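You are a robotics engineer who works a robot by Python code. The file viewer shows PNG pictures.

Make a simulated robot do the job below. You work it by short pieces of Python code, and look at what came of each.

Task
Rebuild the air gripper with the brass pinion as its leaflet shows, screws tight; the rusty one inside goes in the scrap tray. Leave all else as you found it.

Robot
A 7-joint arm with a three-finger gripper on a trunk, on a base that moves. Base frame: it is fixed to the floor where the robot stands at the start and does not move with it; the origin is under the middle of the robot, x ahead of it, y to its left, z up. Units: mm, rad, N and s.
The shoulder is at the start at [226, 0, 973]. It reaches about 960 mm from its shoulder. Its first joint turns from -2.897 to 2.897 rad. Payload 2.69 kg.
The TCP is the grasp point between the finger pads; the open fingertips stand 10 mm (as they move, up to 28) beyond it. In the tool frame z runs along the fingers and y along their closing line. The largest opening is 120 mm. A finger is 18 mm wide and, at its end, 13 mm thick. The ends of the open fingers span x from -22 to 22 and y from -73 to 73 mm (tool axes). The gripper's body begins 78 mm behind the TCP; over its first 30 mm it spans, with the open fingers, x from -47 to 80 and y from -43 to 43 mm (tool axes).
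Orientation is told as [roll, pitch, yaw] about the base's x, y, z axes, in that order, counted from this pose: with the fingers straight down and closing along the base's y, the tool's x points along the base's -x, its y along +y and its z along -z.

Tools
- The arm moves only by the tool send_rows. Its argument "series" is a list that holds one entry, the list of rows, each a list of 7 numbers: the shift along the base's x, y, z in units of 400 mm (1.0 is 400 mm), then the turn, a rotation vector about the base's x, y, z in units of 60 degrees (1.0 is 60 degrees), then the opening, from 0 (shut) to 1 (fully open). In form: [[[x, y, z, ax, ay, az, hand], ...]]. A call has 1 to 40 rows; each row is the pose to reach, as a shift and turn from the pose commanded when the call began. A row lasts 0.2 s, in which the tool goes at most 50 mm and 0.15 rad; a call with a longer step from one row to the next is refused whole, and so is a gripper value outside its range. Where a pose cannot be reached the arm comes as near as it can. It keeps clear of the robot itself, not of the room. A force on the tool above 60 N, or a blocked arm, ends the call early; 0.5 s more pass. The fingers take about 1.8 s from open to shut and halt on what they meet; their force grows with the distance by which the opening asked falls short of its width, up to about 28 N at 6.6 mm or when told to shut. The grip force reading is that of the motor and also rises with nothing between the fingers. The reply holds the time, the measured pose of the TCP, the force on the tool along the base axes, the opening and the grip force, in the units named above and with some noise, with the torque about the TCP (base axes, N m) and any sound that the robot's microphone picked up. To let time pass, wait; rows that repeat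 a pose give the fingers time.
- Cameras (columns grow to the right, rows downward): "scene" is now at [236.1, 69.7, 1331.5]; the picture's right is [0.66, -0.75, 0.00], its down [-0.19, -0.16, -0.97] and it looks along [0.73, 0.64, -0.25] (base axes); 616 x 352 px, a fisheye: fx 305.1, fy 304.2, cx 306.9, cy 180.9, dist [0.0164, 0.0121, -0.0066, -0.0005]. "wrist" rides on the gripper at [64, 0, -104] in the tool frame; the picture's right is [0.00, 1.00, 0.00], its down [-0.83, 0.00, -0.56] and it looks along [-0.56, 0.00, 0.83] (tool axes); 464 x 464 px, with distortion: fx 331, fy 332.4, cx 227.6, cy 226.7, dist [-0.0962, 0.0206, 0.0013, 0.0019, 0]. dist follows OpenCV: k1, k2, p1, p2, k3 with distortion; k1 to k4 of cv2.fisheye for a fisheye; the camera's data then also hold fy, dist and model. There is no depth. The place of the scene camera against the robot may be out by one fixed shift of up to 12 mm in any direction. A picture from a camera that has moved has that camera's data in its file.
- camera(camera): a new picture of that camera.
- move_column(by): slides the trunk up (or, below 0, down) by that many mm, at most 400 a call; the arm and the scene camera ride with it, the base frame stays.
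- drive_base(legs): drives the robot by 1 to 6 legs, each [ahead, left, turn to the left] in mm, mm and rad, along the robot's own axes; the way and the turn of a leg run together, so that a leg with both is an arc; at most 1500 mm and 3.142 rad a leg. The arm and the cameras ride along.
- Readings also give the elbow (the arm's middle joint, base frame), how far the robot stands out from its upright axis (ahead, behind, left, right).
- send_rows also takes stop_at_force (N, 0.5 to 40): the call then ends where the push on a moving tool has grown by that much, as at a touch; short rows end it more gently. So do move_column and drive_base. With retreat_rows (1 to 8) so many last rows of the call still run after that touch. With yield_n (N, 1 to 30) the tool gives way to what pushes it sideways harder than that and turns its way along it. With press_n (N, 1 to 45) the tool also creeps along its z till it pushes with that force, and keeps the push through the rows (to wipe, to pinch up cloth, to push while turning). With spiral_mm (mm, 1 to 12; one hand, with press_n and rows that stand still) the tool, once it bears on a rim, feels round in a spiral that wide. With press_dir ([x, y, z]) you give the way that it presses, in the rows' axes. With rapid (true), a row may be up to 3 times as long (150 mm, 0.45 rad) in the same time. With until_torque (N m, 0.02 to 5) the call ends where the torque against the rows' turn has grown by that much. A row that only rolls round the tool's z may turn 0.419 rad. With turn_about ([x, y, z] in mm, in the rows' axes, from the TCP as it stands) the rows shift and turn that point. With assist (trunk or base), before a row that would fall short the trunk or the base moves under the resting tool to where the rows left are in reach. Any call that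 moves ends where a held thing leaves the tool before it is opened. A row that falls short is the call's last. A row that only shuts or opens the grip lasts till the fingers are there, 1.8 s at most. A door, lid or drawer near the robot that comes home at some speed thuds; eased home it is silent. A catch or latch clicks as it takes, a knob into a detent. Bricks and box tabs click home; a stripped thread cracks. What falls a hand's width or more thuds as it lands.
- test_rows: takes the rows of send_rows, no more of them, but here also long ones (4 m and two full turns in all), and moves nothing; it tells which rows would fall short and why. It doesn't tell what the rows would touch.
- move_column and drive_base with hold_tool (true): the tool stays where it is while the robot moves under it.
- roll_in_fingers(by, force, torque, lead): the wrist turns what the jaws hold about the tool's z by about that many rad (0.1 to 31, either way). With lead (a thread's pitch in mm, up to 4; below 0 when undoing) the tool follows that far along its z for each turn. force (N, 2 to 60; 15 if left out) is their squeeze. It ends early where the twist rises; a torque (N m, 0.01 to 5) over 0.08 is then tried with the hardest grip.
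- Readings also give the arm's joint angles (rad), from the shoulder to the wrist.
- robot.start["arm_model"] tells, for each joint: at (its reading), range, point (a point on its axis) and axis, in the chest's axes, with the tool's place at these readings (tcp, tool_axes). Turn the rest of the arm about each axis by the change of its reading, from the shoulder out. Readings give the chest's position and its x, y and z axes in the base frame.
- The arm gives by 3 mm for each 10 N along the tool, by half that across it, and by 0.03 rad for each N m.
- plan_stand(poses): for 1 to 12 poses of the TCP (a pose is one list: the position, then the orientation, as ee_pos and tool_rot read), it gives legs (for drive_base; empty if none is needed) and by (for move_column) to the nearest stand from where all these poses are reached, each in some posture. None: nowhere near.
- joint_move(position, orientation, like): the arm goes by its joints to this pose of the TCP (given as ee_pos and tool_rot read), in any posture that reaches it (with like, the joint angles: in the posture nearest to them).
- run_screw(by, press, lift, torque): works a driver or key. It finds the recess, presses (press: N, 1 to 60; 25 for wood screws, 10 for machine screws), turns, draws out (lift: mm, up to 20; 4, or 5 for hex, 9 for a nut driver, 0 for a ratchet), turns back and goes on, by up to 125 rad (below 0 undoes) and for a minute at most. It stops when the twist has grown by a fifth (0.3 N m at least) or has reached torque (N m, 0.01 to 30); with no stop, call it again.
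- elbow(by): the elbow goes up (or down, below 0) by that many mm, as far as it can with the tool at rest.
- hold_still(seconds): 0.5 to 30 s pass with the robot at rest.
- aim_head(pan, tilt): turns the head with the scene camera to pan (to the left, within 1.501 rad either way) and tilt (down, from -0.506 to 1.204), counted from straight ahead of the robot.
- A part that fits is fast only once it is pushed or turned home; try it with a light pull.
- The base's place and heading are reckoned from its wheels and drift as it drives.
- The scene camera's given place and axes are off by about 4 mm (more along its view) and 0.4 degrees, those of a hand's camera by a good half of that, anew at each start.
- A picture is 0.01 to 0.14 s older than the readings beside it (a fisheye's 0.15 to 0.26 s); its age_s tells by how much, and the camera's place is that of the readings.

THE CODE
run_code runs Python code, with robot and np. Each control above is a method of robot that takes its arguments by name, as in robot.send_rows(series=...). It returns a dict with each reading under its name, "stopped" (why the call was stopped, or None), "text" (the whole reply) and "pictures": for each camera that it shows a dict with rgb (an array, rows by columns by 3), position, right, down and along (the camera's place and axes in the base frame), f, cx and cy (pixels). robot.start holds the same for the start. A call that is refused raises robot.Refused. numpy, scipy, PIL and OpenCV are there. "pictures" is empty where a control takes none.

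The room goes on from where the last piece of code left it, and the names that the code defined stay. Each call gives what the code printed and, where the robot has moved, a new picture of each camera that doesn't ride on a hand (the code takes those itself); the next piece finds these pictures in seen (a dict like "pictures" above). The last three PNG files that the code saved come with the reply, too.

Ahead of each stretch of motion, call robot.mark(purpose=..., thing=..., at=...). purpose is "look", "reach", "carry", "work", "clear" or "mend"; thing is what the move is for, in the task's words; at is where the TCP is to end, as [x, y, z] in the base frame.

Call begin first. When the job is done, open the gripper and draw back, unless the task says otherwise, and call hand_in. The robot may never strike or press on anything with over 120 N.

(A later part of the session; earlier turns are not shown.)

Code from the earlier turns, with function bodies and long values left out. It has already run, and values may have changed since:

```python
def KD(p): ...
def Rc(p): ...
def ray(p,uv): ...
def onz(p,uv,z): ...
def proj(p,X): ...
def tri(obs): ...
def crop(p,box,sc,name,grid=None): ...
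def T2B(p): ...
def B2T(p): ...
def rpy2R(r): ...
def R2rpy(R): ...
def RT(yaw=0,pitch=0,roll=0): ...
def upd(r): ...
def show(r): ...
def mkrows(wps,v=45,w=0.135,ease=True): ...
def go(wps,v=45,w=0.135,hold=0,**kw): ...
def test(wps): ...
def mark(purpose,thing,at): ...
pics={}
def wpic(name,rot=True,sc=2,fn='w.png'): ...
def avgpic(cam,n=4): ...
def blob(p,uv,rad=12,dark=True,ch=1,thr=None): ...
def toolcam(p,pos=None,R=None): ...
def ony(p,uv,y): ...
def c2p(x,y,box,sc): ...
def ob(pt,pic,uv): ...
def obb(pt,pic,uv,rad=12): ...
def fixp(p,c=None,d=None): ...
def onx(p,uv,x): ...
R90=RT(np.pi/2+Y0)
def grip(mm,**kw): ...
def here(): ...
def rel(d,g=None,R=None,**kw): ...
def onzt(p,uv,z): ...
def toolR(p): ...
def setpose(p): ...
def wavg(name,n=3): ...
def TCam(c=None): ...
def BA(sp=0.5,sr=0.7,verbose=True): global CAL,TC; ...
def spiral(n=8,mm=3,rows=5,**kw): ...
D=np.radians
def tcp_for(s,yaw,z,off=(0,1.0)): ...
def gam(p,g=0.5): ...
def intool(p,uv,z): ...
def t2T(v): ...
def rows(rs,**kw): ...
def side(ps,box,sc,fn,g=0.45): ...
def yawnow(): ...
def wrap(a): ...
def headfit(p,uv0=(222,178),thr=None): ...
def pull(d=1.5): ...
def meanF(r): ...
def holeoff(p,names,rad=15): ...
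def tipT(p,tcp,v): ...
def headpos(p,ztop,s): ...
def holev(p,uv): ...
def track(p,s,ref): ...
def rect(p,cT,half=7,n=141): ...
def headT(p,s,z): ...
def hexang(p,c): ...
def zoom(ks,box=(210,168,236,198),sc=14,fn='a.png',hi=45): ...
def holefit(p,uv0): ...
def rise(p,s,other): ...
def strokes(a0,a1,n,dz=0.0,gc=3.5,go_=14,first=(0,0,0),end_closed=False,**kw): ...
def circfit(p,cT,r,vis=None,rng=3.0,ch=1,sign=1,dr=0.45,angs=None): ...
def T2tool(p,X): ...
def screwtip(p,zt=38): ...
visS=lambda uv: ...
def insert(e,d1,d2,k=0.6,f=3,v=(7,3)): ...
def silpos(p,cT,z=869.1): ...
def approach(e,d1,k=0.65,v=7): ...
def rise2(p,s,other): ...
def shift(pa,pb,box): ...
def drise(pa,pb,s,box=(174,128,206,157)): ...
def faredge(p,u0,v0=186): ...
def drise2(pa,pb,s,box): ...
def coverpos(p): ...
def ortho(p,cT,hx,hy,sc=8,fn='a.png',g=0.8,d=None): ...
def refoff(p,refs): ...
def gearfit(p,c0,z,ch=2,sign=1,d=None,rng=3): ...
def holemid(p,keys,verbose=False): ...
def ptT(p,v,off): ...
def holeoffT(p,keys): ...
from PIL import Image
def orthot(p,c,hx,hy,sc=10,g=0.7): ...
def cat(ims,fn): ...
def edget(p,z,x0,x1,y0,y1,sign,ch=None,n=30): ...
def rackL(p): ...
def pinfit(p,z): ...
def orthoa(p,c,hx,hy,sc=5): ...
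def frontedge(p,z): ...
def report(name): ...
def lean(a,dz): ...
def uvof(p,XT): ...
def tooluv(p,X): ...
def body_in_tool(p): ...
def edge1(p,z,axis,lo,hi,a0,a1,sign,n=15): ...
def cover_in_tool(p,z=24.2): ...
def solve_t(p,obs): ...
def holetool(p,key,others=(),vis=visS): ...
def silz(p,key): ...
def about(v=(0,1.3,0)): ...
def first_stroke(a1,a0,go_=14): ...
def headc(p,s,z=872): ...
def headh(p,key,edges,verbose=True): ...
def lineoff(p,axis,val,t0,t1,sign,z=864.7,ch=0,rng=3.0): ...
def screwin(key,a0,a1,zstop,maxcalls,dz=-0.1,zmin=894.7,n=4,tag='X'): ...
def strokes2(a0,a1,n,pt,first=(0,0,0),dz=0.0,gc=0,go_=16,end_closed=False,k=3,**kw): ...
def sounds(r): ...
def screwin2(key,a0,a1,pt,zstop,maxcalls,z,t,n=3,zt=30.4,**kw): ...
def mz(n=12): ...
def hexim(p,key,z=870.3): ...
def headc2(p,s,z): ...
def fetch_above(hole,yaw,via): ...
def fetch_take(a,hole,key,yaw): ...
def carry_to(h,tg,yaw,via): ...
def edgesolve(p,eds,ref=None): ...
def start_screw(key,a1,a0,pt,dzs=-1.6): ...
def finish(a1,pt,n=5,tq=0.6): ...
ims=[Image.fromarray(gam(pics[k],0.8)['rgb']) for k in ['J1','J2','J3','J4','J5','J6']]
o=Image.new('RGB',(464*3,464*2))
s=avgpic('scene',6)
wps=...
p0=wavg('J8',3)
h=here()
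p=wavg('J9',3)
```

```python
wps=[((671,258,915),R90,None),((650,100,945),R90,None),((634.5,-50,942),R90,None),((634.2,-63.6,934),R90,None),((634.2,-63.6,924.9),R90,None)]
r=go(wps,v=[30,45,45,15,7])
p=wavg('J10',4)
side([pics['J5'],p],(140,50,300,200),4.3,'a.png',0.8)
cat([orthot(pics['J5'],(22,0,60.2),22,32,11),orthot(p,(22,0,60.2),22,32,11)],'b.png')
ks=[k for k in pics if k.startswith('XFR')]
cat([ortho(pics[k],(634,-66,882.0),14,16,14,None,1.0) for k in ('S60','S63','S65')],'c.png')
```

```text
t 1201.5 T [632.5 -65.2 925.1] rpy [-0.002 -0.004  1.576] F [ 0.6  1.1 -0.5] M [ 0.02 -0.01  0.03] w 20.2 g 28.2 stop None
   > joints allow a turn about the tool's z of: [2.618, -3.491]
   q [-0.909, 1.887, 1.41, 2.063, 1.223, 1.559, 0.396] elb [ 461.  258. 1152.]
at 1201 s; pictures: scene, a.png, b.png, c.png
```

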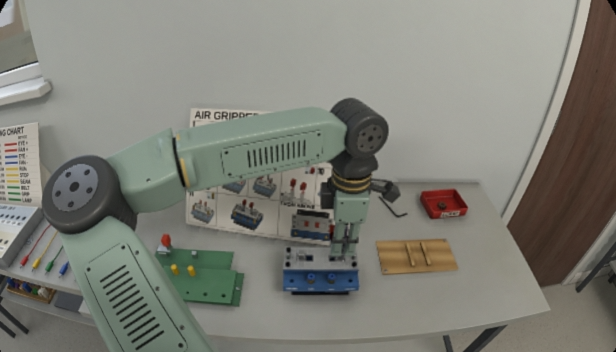

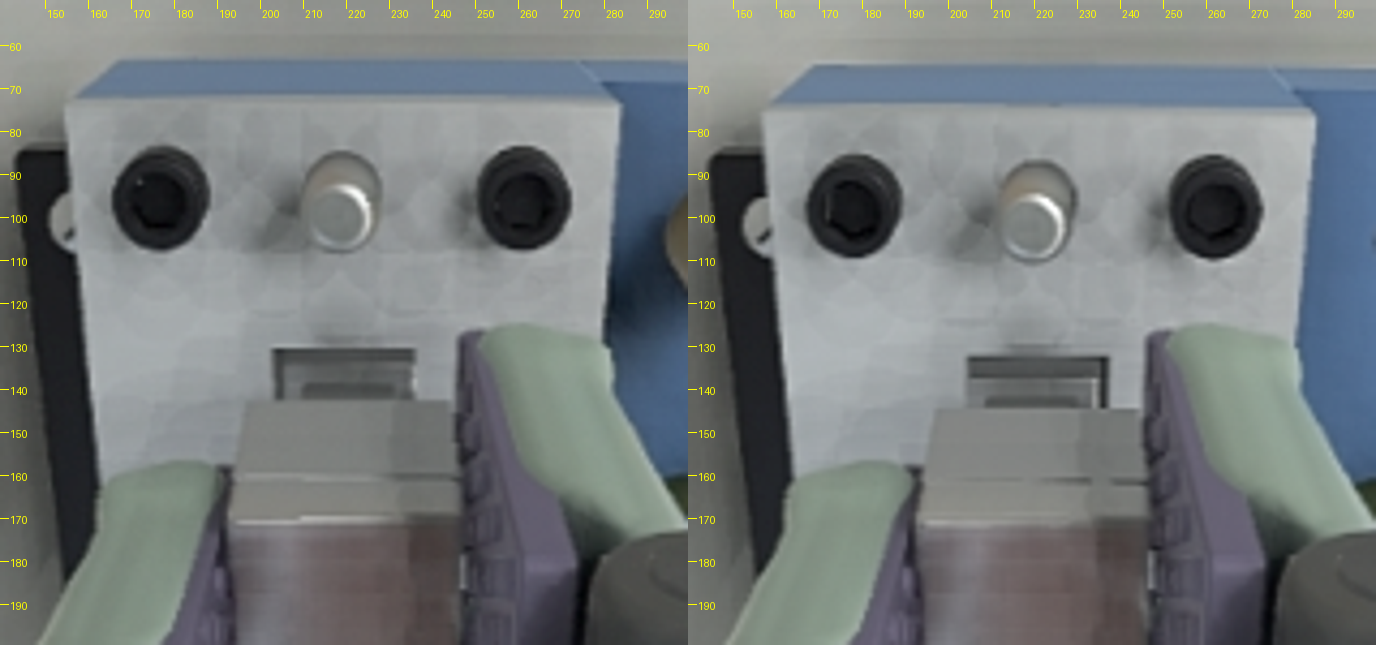

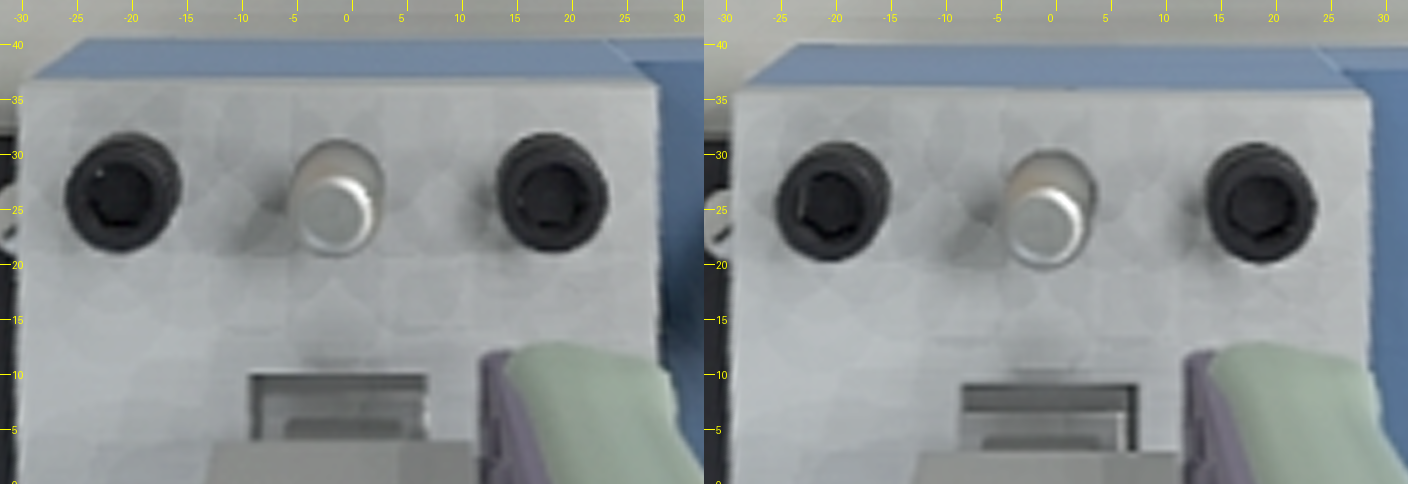

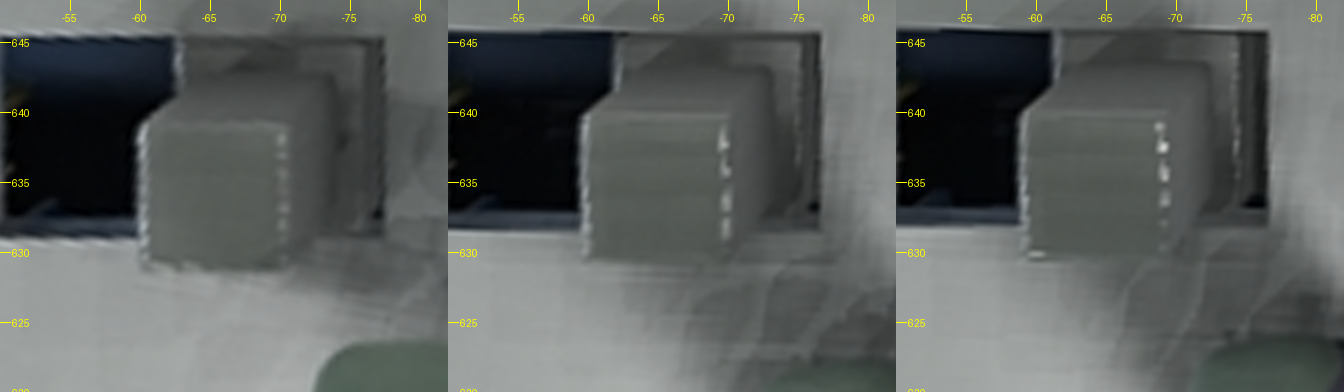

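```python
r=approach((-1.45,-1.25),3.8,k=0.72,v=2.5)
p=wavg('J11',4)
zc=here()[2]-864.7
hs=[circfit(p,(x,-91.0,870.2),4.95,ch=1,angs=np.pi/2+np.linspace(-1.3,1.3,30))[0] for x in (653.25,615.25)]
print(zc,[T2tool(p,c) for c in hs],[T2tool(pics['J10'],circfit(pics['J10'],(x,-91.0,870.2),4.95,ch=1,angs=np.pi/2+np.linspace(-1.3,1.3,30))[0]) for x in (653.25,615.25)])
cat([orthot(pics['J10'],(15,0,59.2),18,26,13),orthot(p,(15,0,zc-1),18,26,13)],'b.png')
```

```text
t 1202.6 T [635.  -63.5 920.8] rpy [-0.002 -0.004  1.576] F [ 0.3 -0.1 -0.6] M [-0.04  0.04 -0.03] w 20.2 g 28.0 stop None
   > joints allow a turn about the tool's z of: [2.618, -3.491]
   q [-0.909, 1.881, 1.421, 2.061, 1.232, 1.555, 0.4] elb [ 462.  253. 1150.]
56.099999999999795 [array([ 27.93, -17.43,  50.9 ]), array([27.92, 20.49, 50.77])] [array([ 26.73, -19.37,  54.81]), array([26.8 , 18.47, 54.66])]
at 1203 s; pictures: scene, b.png
```

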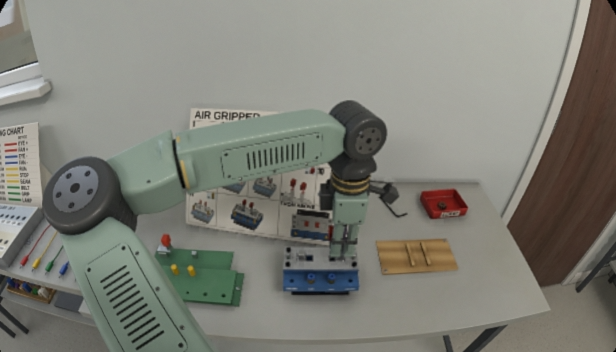

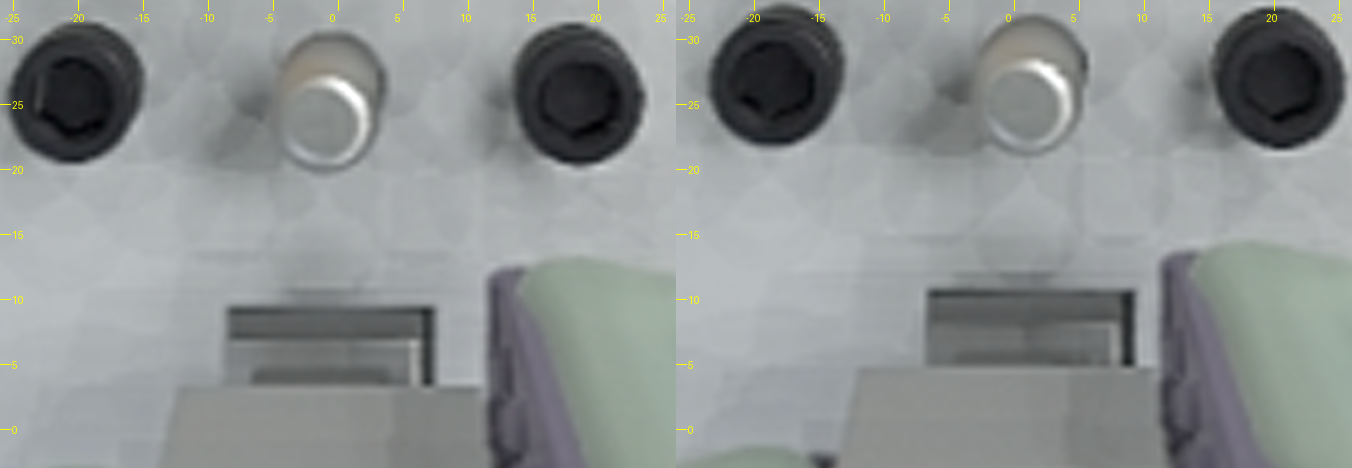

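```python
r=insert((-0.3,0.75),1.2,5.0,k=0.5,f=3,v=(0.8,1.7))
p=wavg('J12',4)
def heads(p,y): 
    hs=[T2tool(p,circfit(p,(x,y,870.2),4.95,ch=1,angs=np.pi/2+np.linspace(-1.3,1.3,30))[0]) for x in (653.25,615.25)]
    return np.mean(hs,0).round(2),round(np.linalg.norm(hs[0]-hs[1]),2)
print(heads(p,-91),heads(pics['J11'],-91),heads(pics['J4'],-91))
side([pics['J11'],p],(140,50,300,350),3,'a.png',0.8)
```

```text
t 1204.5 T [634.8 -64.7 916.4] rpy [-0.002 -0.004  1.576] F [-0.3 -0.1 -0.8] M [-0.04  0.   -0.02] w 20.2 g 28.1 stop stopped in row 7: the force on the tool changed by as much as was asked; the commanded pose now lies on the row's line, as far along as the tool got
   > joints allow a turn about the tool's z of: [2.618, -3.491]
   > stopped in row 7: the force on the tool changed by as much as was asked; the commanded pose now lies on the row's line, as far along as the tool got
   q [-0.909, 1.876, 1.428, 2.066, 1.239, 1.55, 0.396] elb [ 462.  254. 1149.]
(array([27.87,  0.89, 46.77]), np.float64(37.92)) (array([27.93,  1.53, 50.83]), np.float64(37.92)) (array([27.62, -0.98, 32.42]), np.float64(37.76))
at 1204 s; pictures: scene, a.png
```

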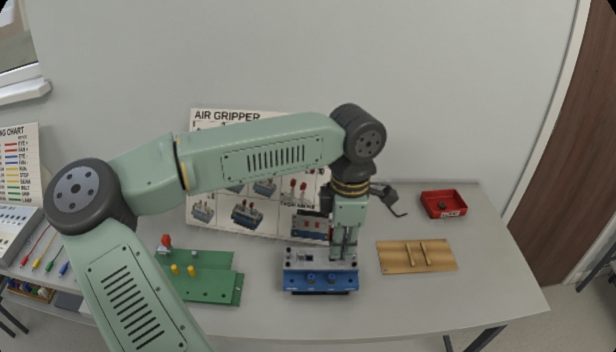

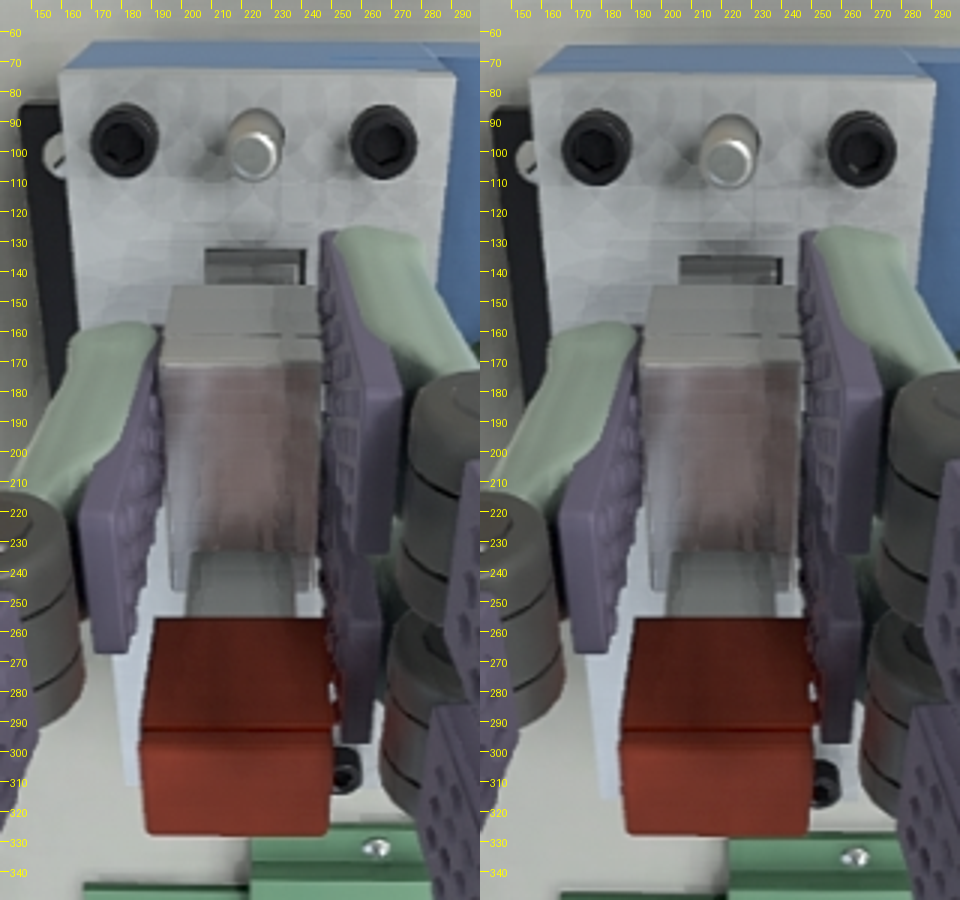

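```python
r=spiral(8,2)
p=wavg('J13',4)
print(heads(p,-91))
side([pics['J4'],p],(140,50,300,350),3,'a.png',0.8)
```

```text
t 1222.3 T [634.2 -62.6 903.2] rpy [ 0.    -0.003  1.589] F [-5.   1.9  7.9] M [-0.01  0.21 -0.06] w 20.2 g 28.2 stop None
   > mean force: [0.27, 0.31, 6.93]
   > joints allow a turn about the tool's z of: [2.618, -3.491]
   > the tool went since the first touch: [0.2, 0.5, 0.0]
   q [-0.906, 1.862, 1.459, 2.073, 1.262, 1.529, 0.384] elb [ 465.  256. 1144.]
(array([27.89,  1.26, 33.03]), np.float64(38.0))
at 1222 s; pictures: scene, a.png
```

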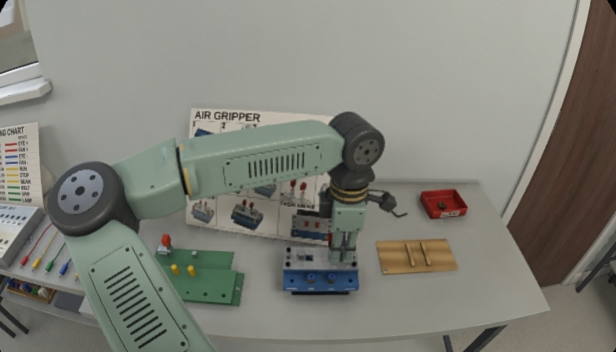

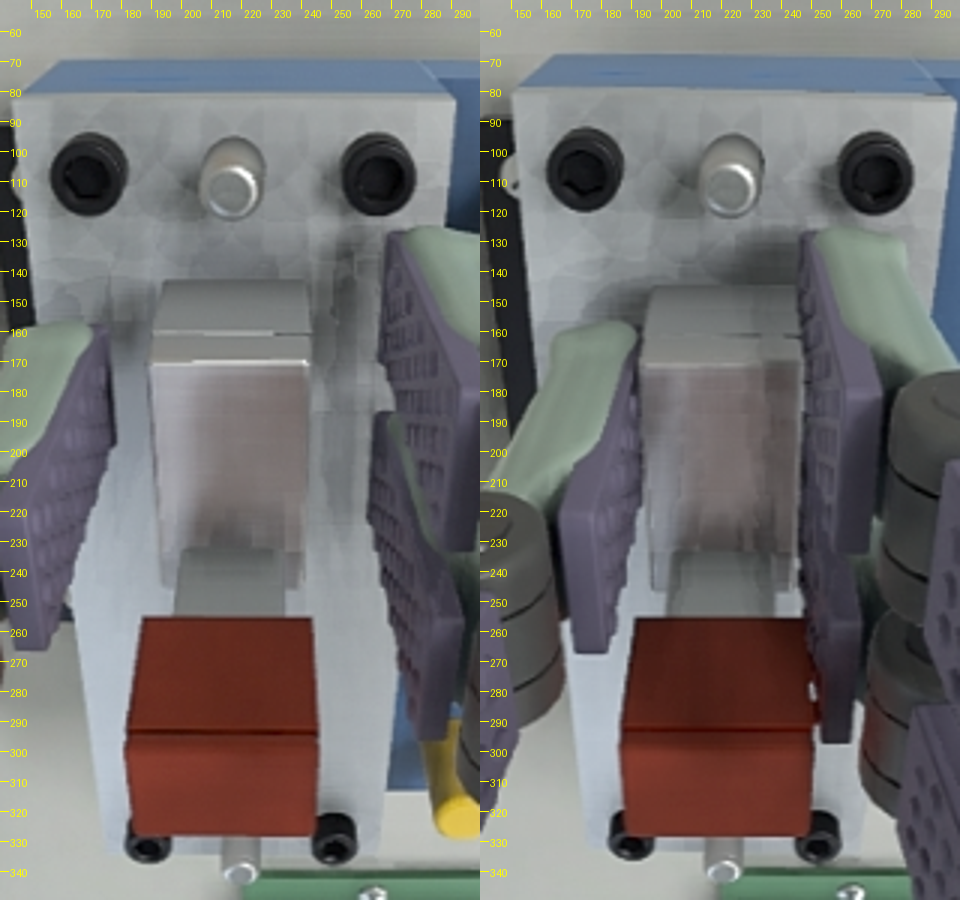

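```python
mark('clear','right jaw',(634,-55,965))
r=rows([(0,0,0,0,36)])
p0=wavg('J14',3)
h=here()
mark('reach','left jaw',(672.8,343.5,839.7))
wps=[(h+[0,0,30],R90,36),(h+[0,20,66],R90,36),((660,220,950),R90,36),((672.8,341,912),R90,36),((672.8,343.3,880),R90,36)]
r=go(wps,v=[20,35,48,45,15])
p=wavg('J15',3)
side([pics['J4'],p0],(140,50,300,350),3,'a.png',0.8)
Image.fromarray(gam(p,0.8)['rgb']).resize((928,928),Image.LANCZOS).save('c.png')
cat([orthot(pics['J1'],(20,0,-27.0),16,20,12),orthot(pics['J3'],(20,0,-27.0),16,20,12),orthot(p,(20,0,here()[2]-866.7),16,20,12)],'b.png')
```

```text
t 1227.8 T [675.3 343.3 874.3] rpy [-0.009  0.001  1.565] F [-0.1  1.1 -0.3] M [-0.    0.02  0.01] w 36.4 g 0.1 stop None
   > joints allow a turn about the tool's z of: [1.396, -4.538]
   q [-1.419, 1.67, 1.482, 1.543, 1.477, 1.655, 1.452] elb [ 316.  352. 1073.]
at 1228 s; pictures: scene, a.png, c.png, b.png
```

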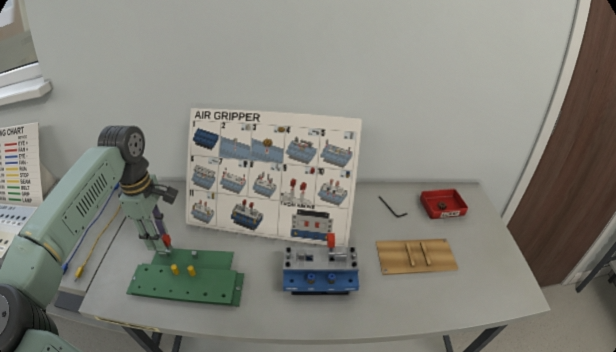

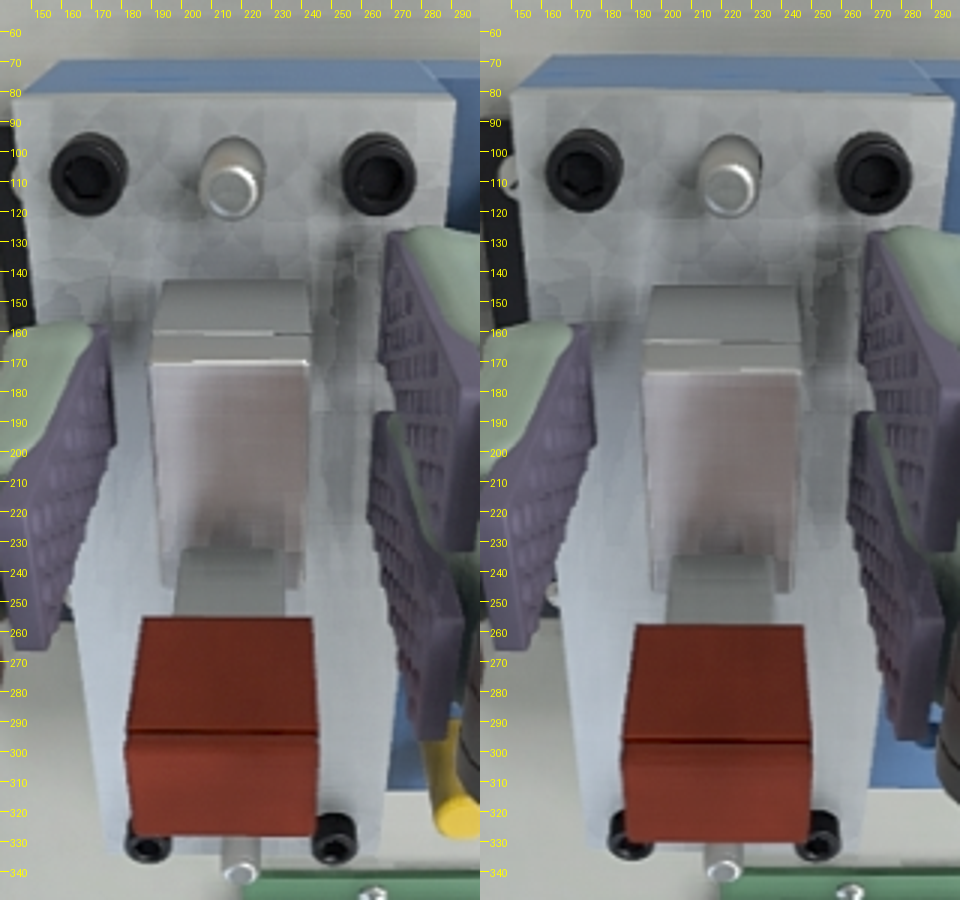

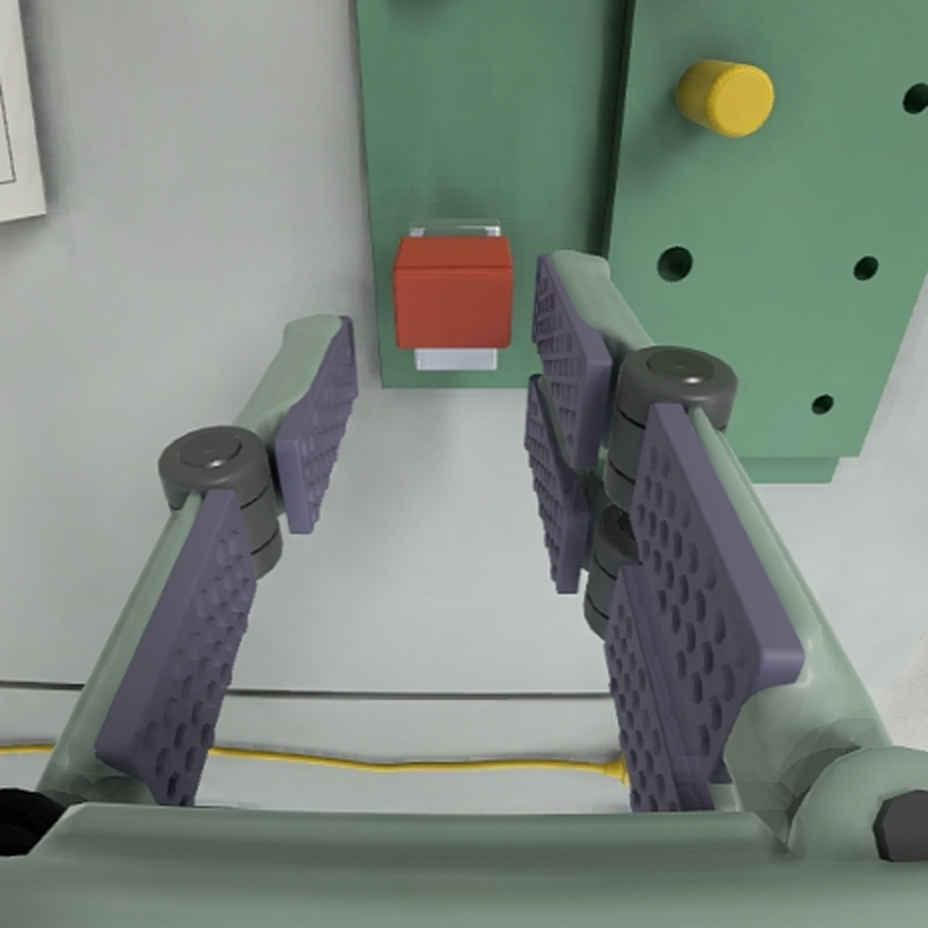

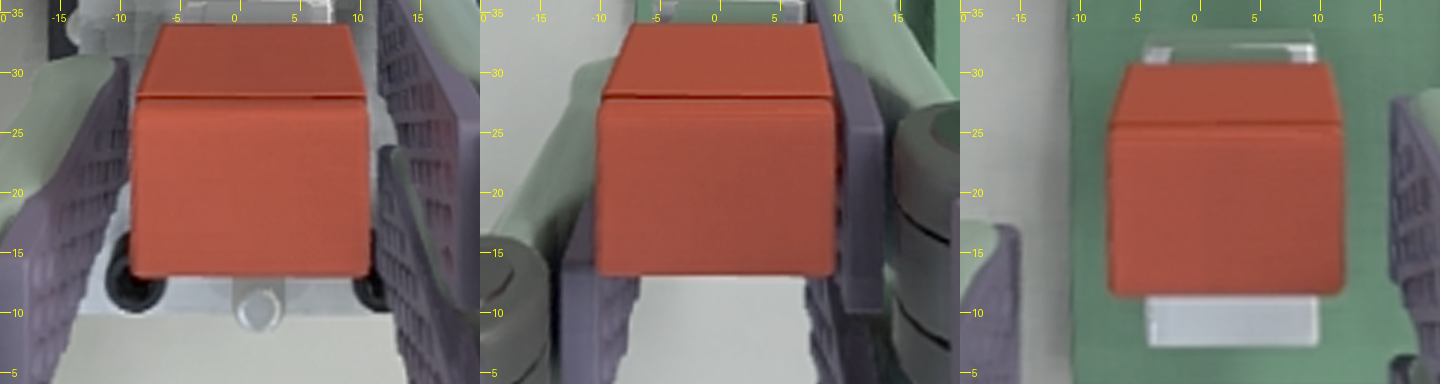

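```python
h=here()
r=go([(np.array([h[0]-2.0,h[1]+1.6,h[2]-12]),R90,34),(np.array([h[0]-2.0,h[1]+1.6,839.0]),R90,32)],v=[10,12],stop_at_force=5)
p=wavg('J16',3)
cat([orthot(pics['J1'],(20,0,-27.0),22,20,12),orthot(pics['J3'],(20,0,-27.0),22,20,12),orthot(p,(20,0,-27),22,20,12)],'b.png')
```

```text
t 1229.8 T [672.2 345.9 839.6] rpy [-0.004 -0.002  1.573] F [ 0.2 -0.5  0.4] M [-0.03  0.03 -0.03] w 32.5 g 0.0 stop None
   > joints allow a turn about the tool's z of: [1.571, -4.363]
   q [-1.424, 1.627, 1.529, 1.555, 1.518, 1.611, 1.442] elb [ 315.  356. 1058.]
at 1230 s; pictures: scene, b.png
```

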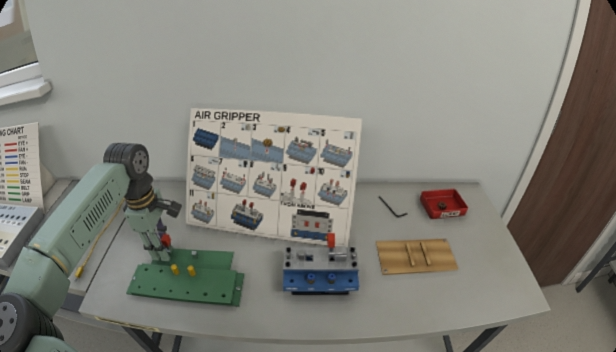

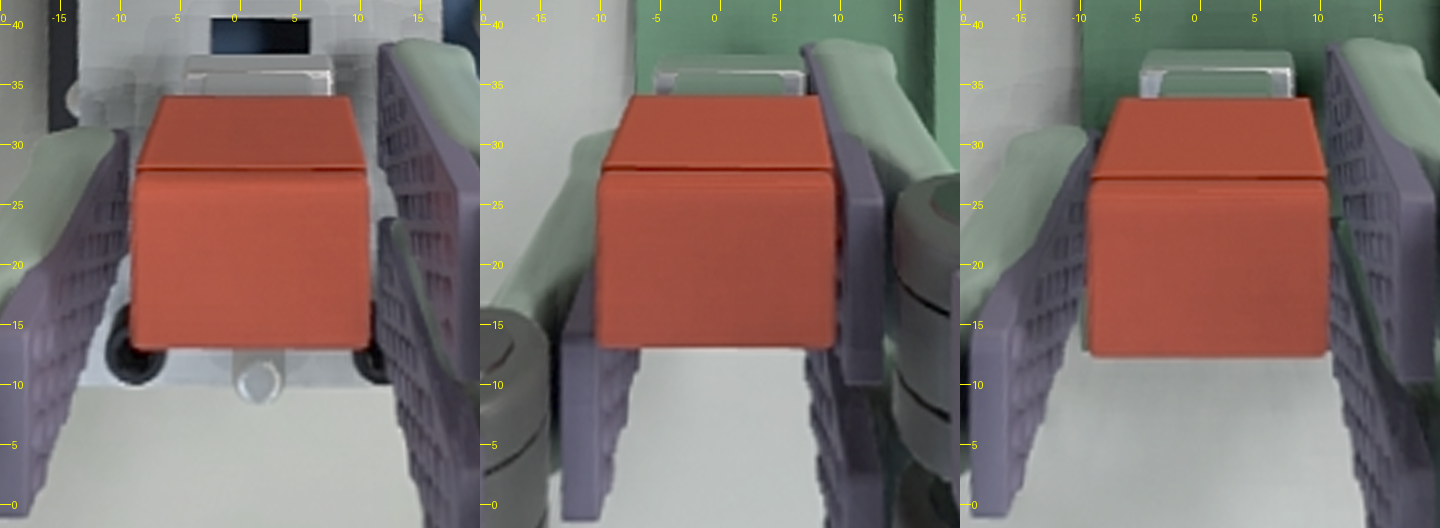

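```python
r=grip(0)
mark('carry','left jaw',(633.8,13.2,903.1))
h=here()
r=go([(h+[0,0,22],None,None)],v=7,stop_at_force=8)
p=wavg('J17',4)
side([pics['J3'],p],(160,115,280,240),5.8,'a.png',0.8)
cat([orthot(pics['J3'],(25,0,11.0),12,16,20),orthot(p,(25,0,11.0),12,16,20)],'b.png')
cat([orthot(pics['J3'],(20,0,-27.0),12,16,20),orthot(p,(20,0,-27.0),12,16,20)],'c.png')
```

```text
t 1230.8 T [671.7 346.1 839.5] rpy [-0.002 -0.002  1.573] F [-2.  -0.5  0.5] M [-0.01  0.04 -0.01] w 19.9 g 27.7 stop None
   > mean force: [-0.75, 0.08, 0.28]
   > joints allow a turn about the tool's z of: [1.571, -4.363]
   q [-1.424, 1.627, 1.529, 1.555, 1.517, 1.613, 1.442] elb [ 315.  356. 1058.]
t 1232.4 T [674.3 344.9 862.8] rpy [-0.004 -0.002  1.573] F [ 0.3 -0.7  0.9] M [-0.03 -0.01  0.02] w 19.9 g 28.0 stop None
   > joints allow a turn about the tool's z of: [1.571, -4.538]
   q [-1.422, 1.656, 1.501, 1.548, 1.489, 1.639, 1.443] elb [ 314.  354. 1069.]
at 1232 s; pictures: scene, a.png, b.png, c.png
```

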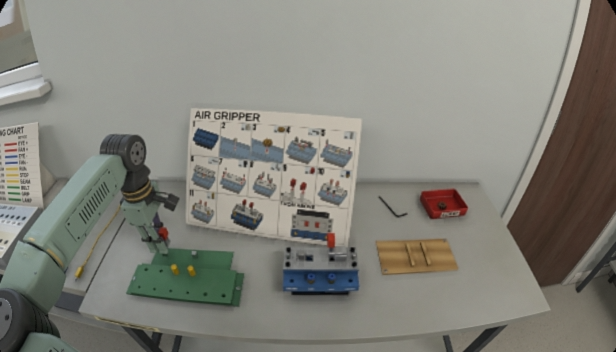

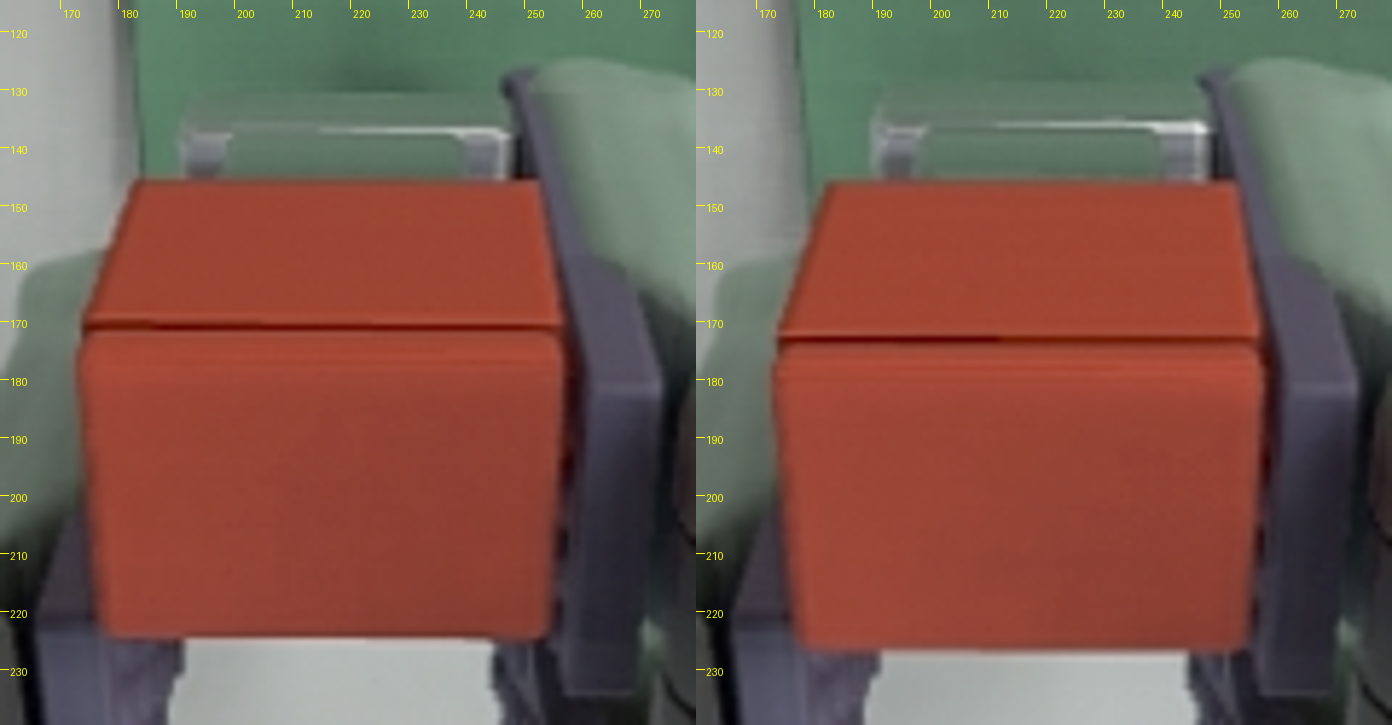

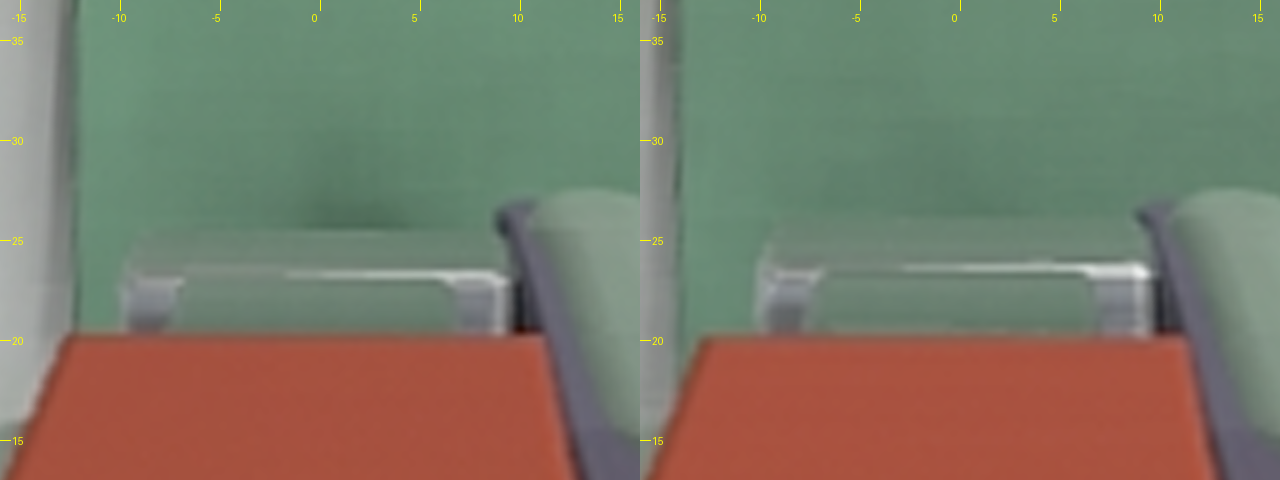

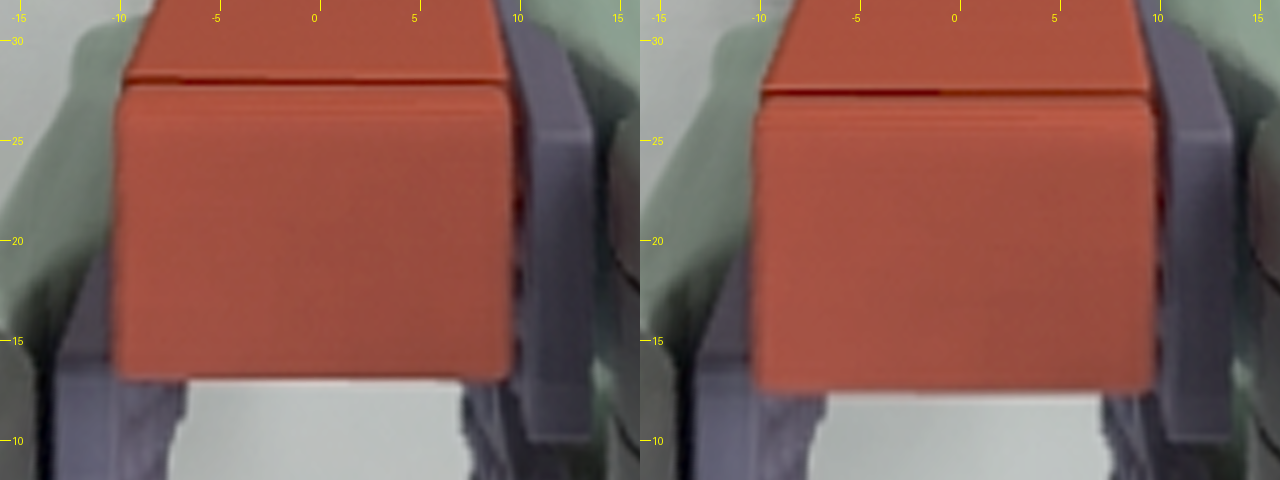

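```python
wps=[((671,335,915),R90,None),((650,150,945),R90,None),((634.3,28,942),R90,None),((633.8,14.0,934),R90,None),((633.8,14.0,925),R90,None)]
r=go(wps,v=[30,45,45,15,7])
p=wavg('J18',4)
side([pics['J1'],p],(140,0,370,260),3,'a.png',0.8)
zc=here()[2]-864.7
cat([orthot(pics['J1'],(30,10,38.4),30,48,7),orthot(p,(30,10,zc),30,48,7)],'b.png')
def fits(p):
    c=[T2tool(p,circfit(p,(589.25,y,863.3),2.9,ch=2,rng=4)[0]) for y in (-5.2,-45.3)]
    return np.mean(c,0).round(2),round(np.linalg.norm(c[0]-c[1]),2),c
print(fits(pics['J1']),fits(p))
```

```text
t 1235.8 T [633.2  13.4 922.6] rpy [ 0.002 -0.002  1.574] F [ 0.4 -0.2 -0.2] M [ 0.01  0.03 -0.02] w 19.9 g 27.5 stop None
   > joints allow a turn about the tool's z of: [2.443, -3.665]
   q [-1.101, 1.841, 1.382, 2.077, 1.241, 1.602, 0.569] elb [ 410.  299. 1138.]
(array([38.67, 46.68, 40.26]), np.float64(40.26), [array([18.54, 46.61, 40.26]), array([58.8 , 46.74, 40.26])]) (array([38.89, 44.54, 60.39]), np.float64(39.78), [array([19.  , 44.51, 60.42]), array([58.78, 44.58, 60.35])])
at 1236 s; pictures: scene, a.png, b.png
```

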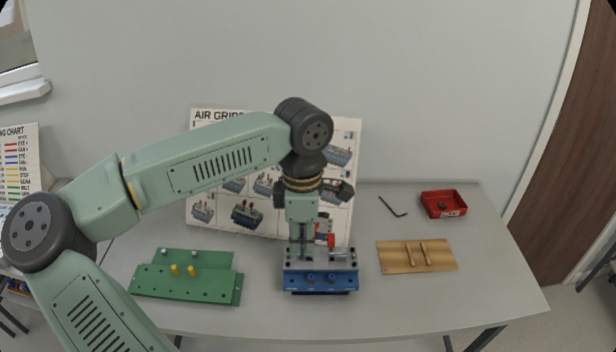

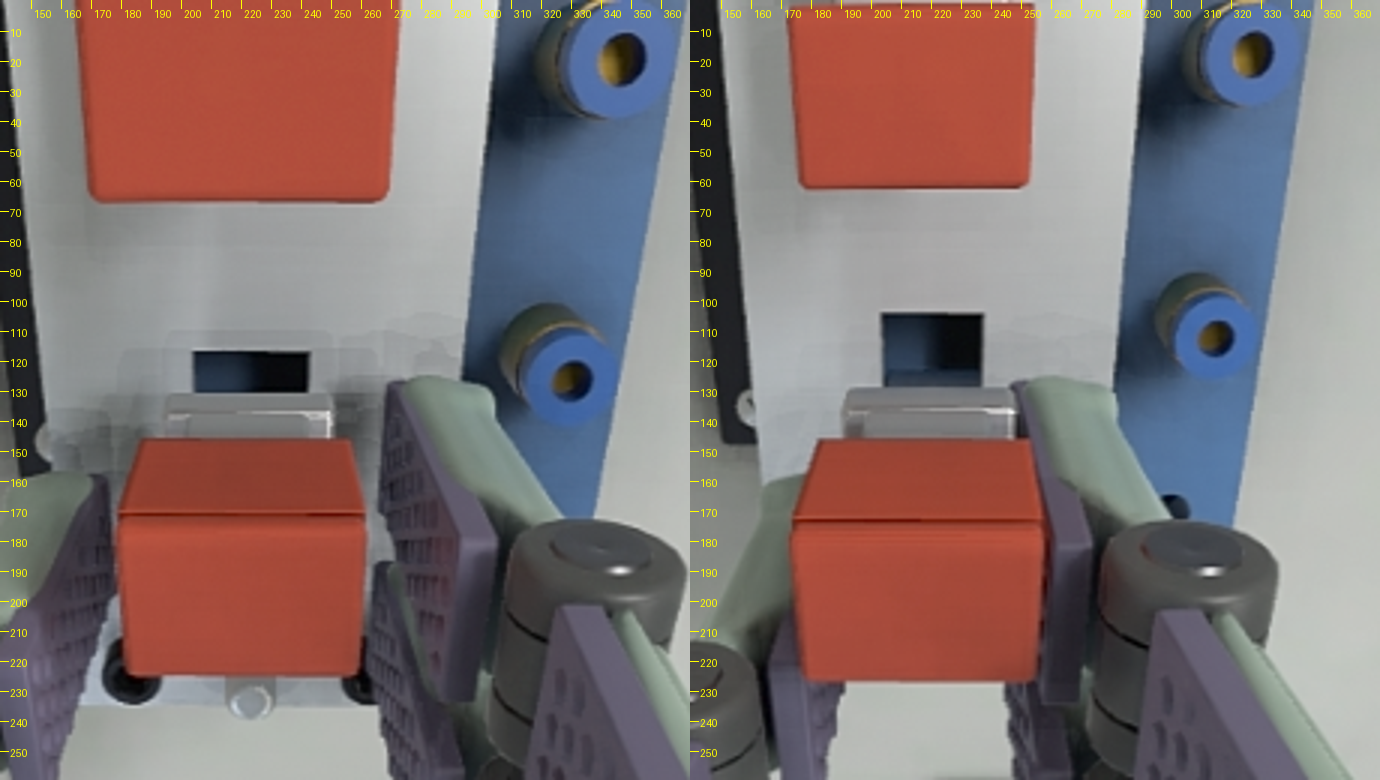

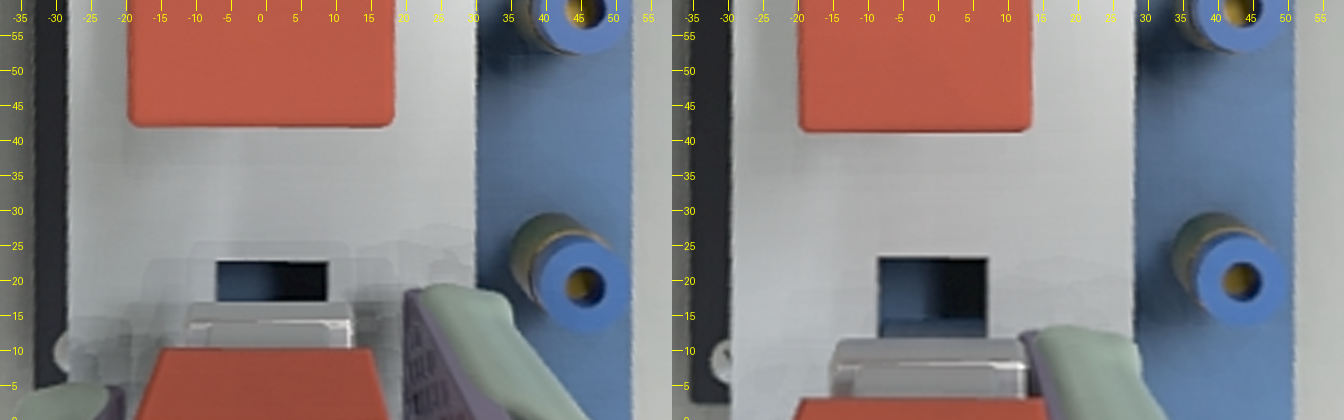

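```python
r=go([(here()+np.array([0,0,-10.0]),None,None)],v=2,stop_at_force=4)
p=wavg('J19',4); print(fits(p)[:2])
side([pics['J18'],p],(140,0,370,260),3,'a.png',0.8)
```

```text
t 1237.9 T [632.8  13.  919.2] rpy [ 0.002 -0.002  1.574] F [-0.2  0.7 -0.1] M [ 0.03 -0.04 -0.01] w 19.9 g 28.0 stop stopped in row 8: the force on the tool changed by as much as was asked; the commanded pose now lies on the row's line, as far along as the tool got
   > joints allow a turn about the tool's z of: [2.443, -3.665]
   > stopped in row 8: the force on the tool changed by as much as was asked; the commanded pose now lies on the row's line, as far along as the tool got
   q [-1.101, 1.836, 1.395, 2.086, 1.253, 1.593, 0.564] elb [ 411.  303. 1133.]
(array([38.36, 43.84, 55.39]), np.float64(40.26))
at 1238 s; pictures: scene, a.png
```

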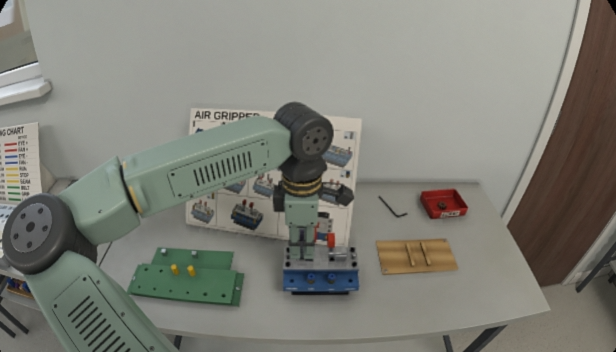

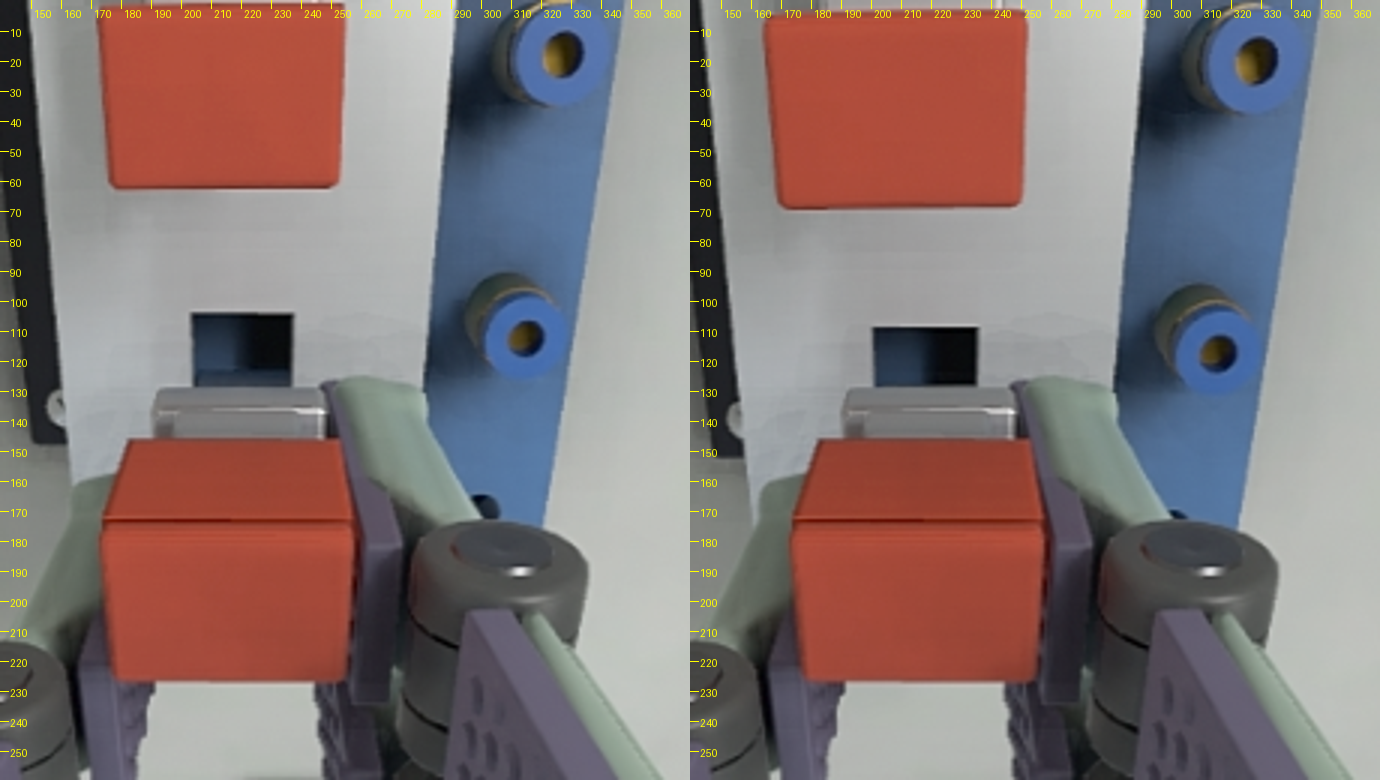

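```python
d=t2T((-0.25,-0.9,0)); d[2]=0; h=here()
r=go([(h+d+[0,0,0.2],None,None),(h+d+[0,0,-5],None,None)],v=[0.5,1.7],stop_at_force=4)
p=wavg('J20',4); print(fits(p)[:2])
side([pics['J19'],p],(140,0,370,260),3,'a.png',0.8)
```

```text
t 1239.6 T [633.5  13.7 913.3] rpy [ 0.002 -0.003  1.574] F [ 0.3 -0.1 -0.6] M [0.   0.04 0.03] w 19.9 g 27.7 stop None
   > joints allow a turn about the tool's z of: [2.443, -3.665]
   q [-1.1, 1.829, 1.405, 2.086, 1.264, 1.588, 0.565] elb [ 413.  300. 1133.]
(array([38.84, 45.33, 50.42]), np.float64(40.34))
at 1240 s; pictures: scene, a.png
```

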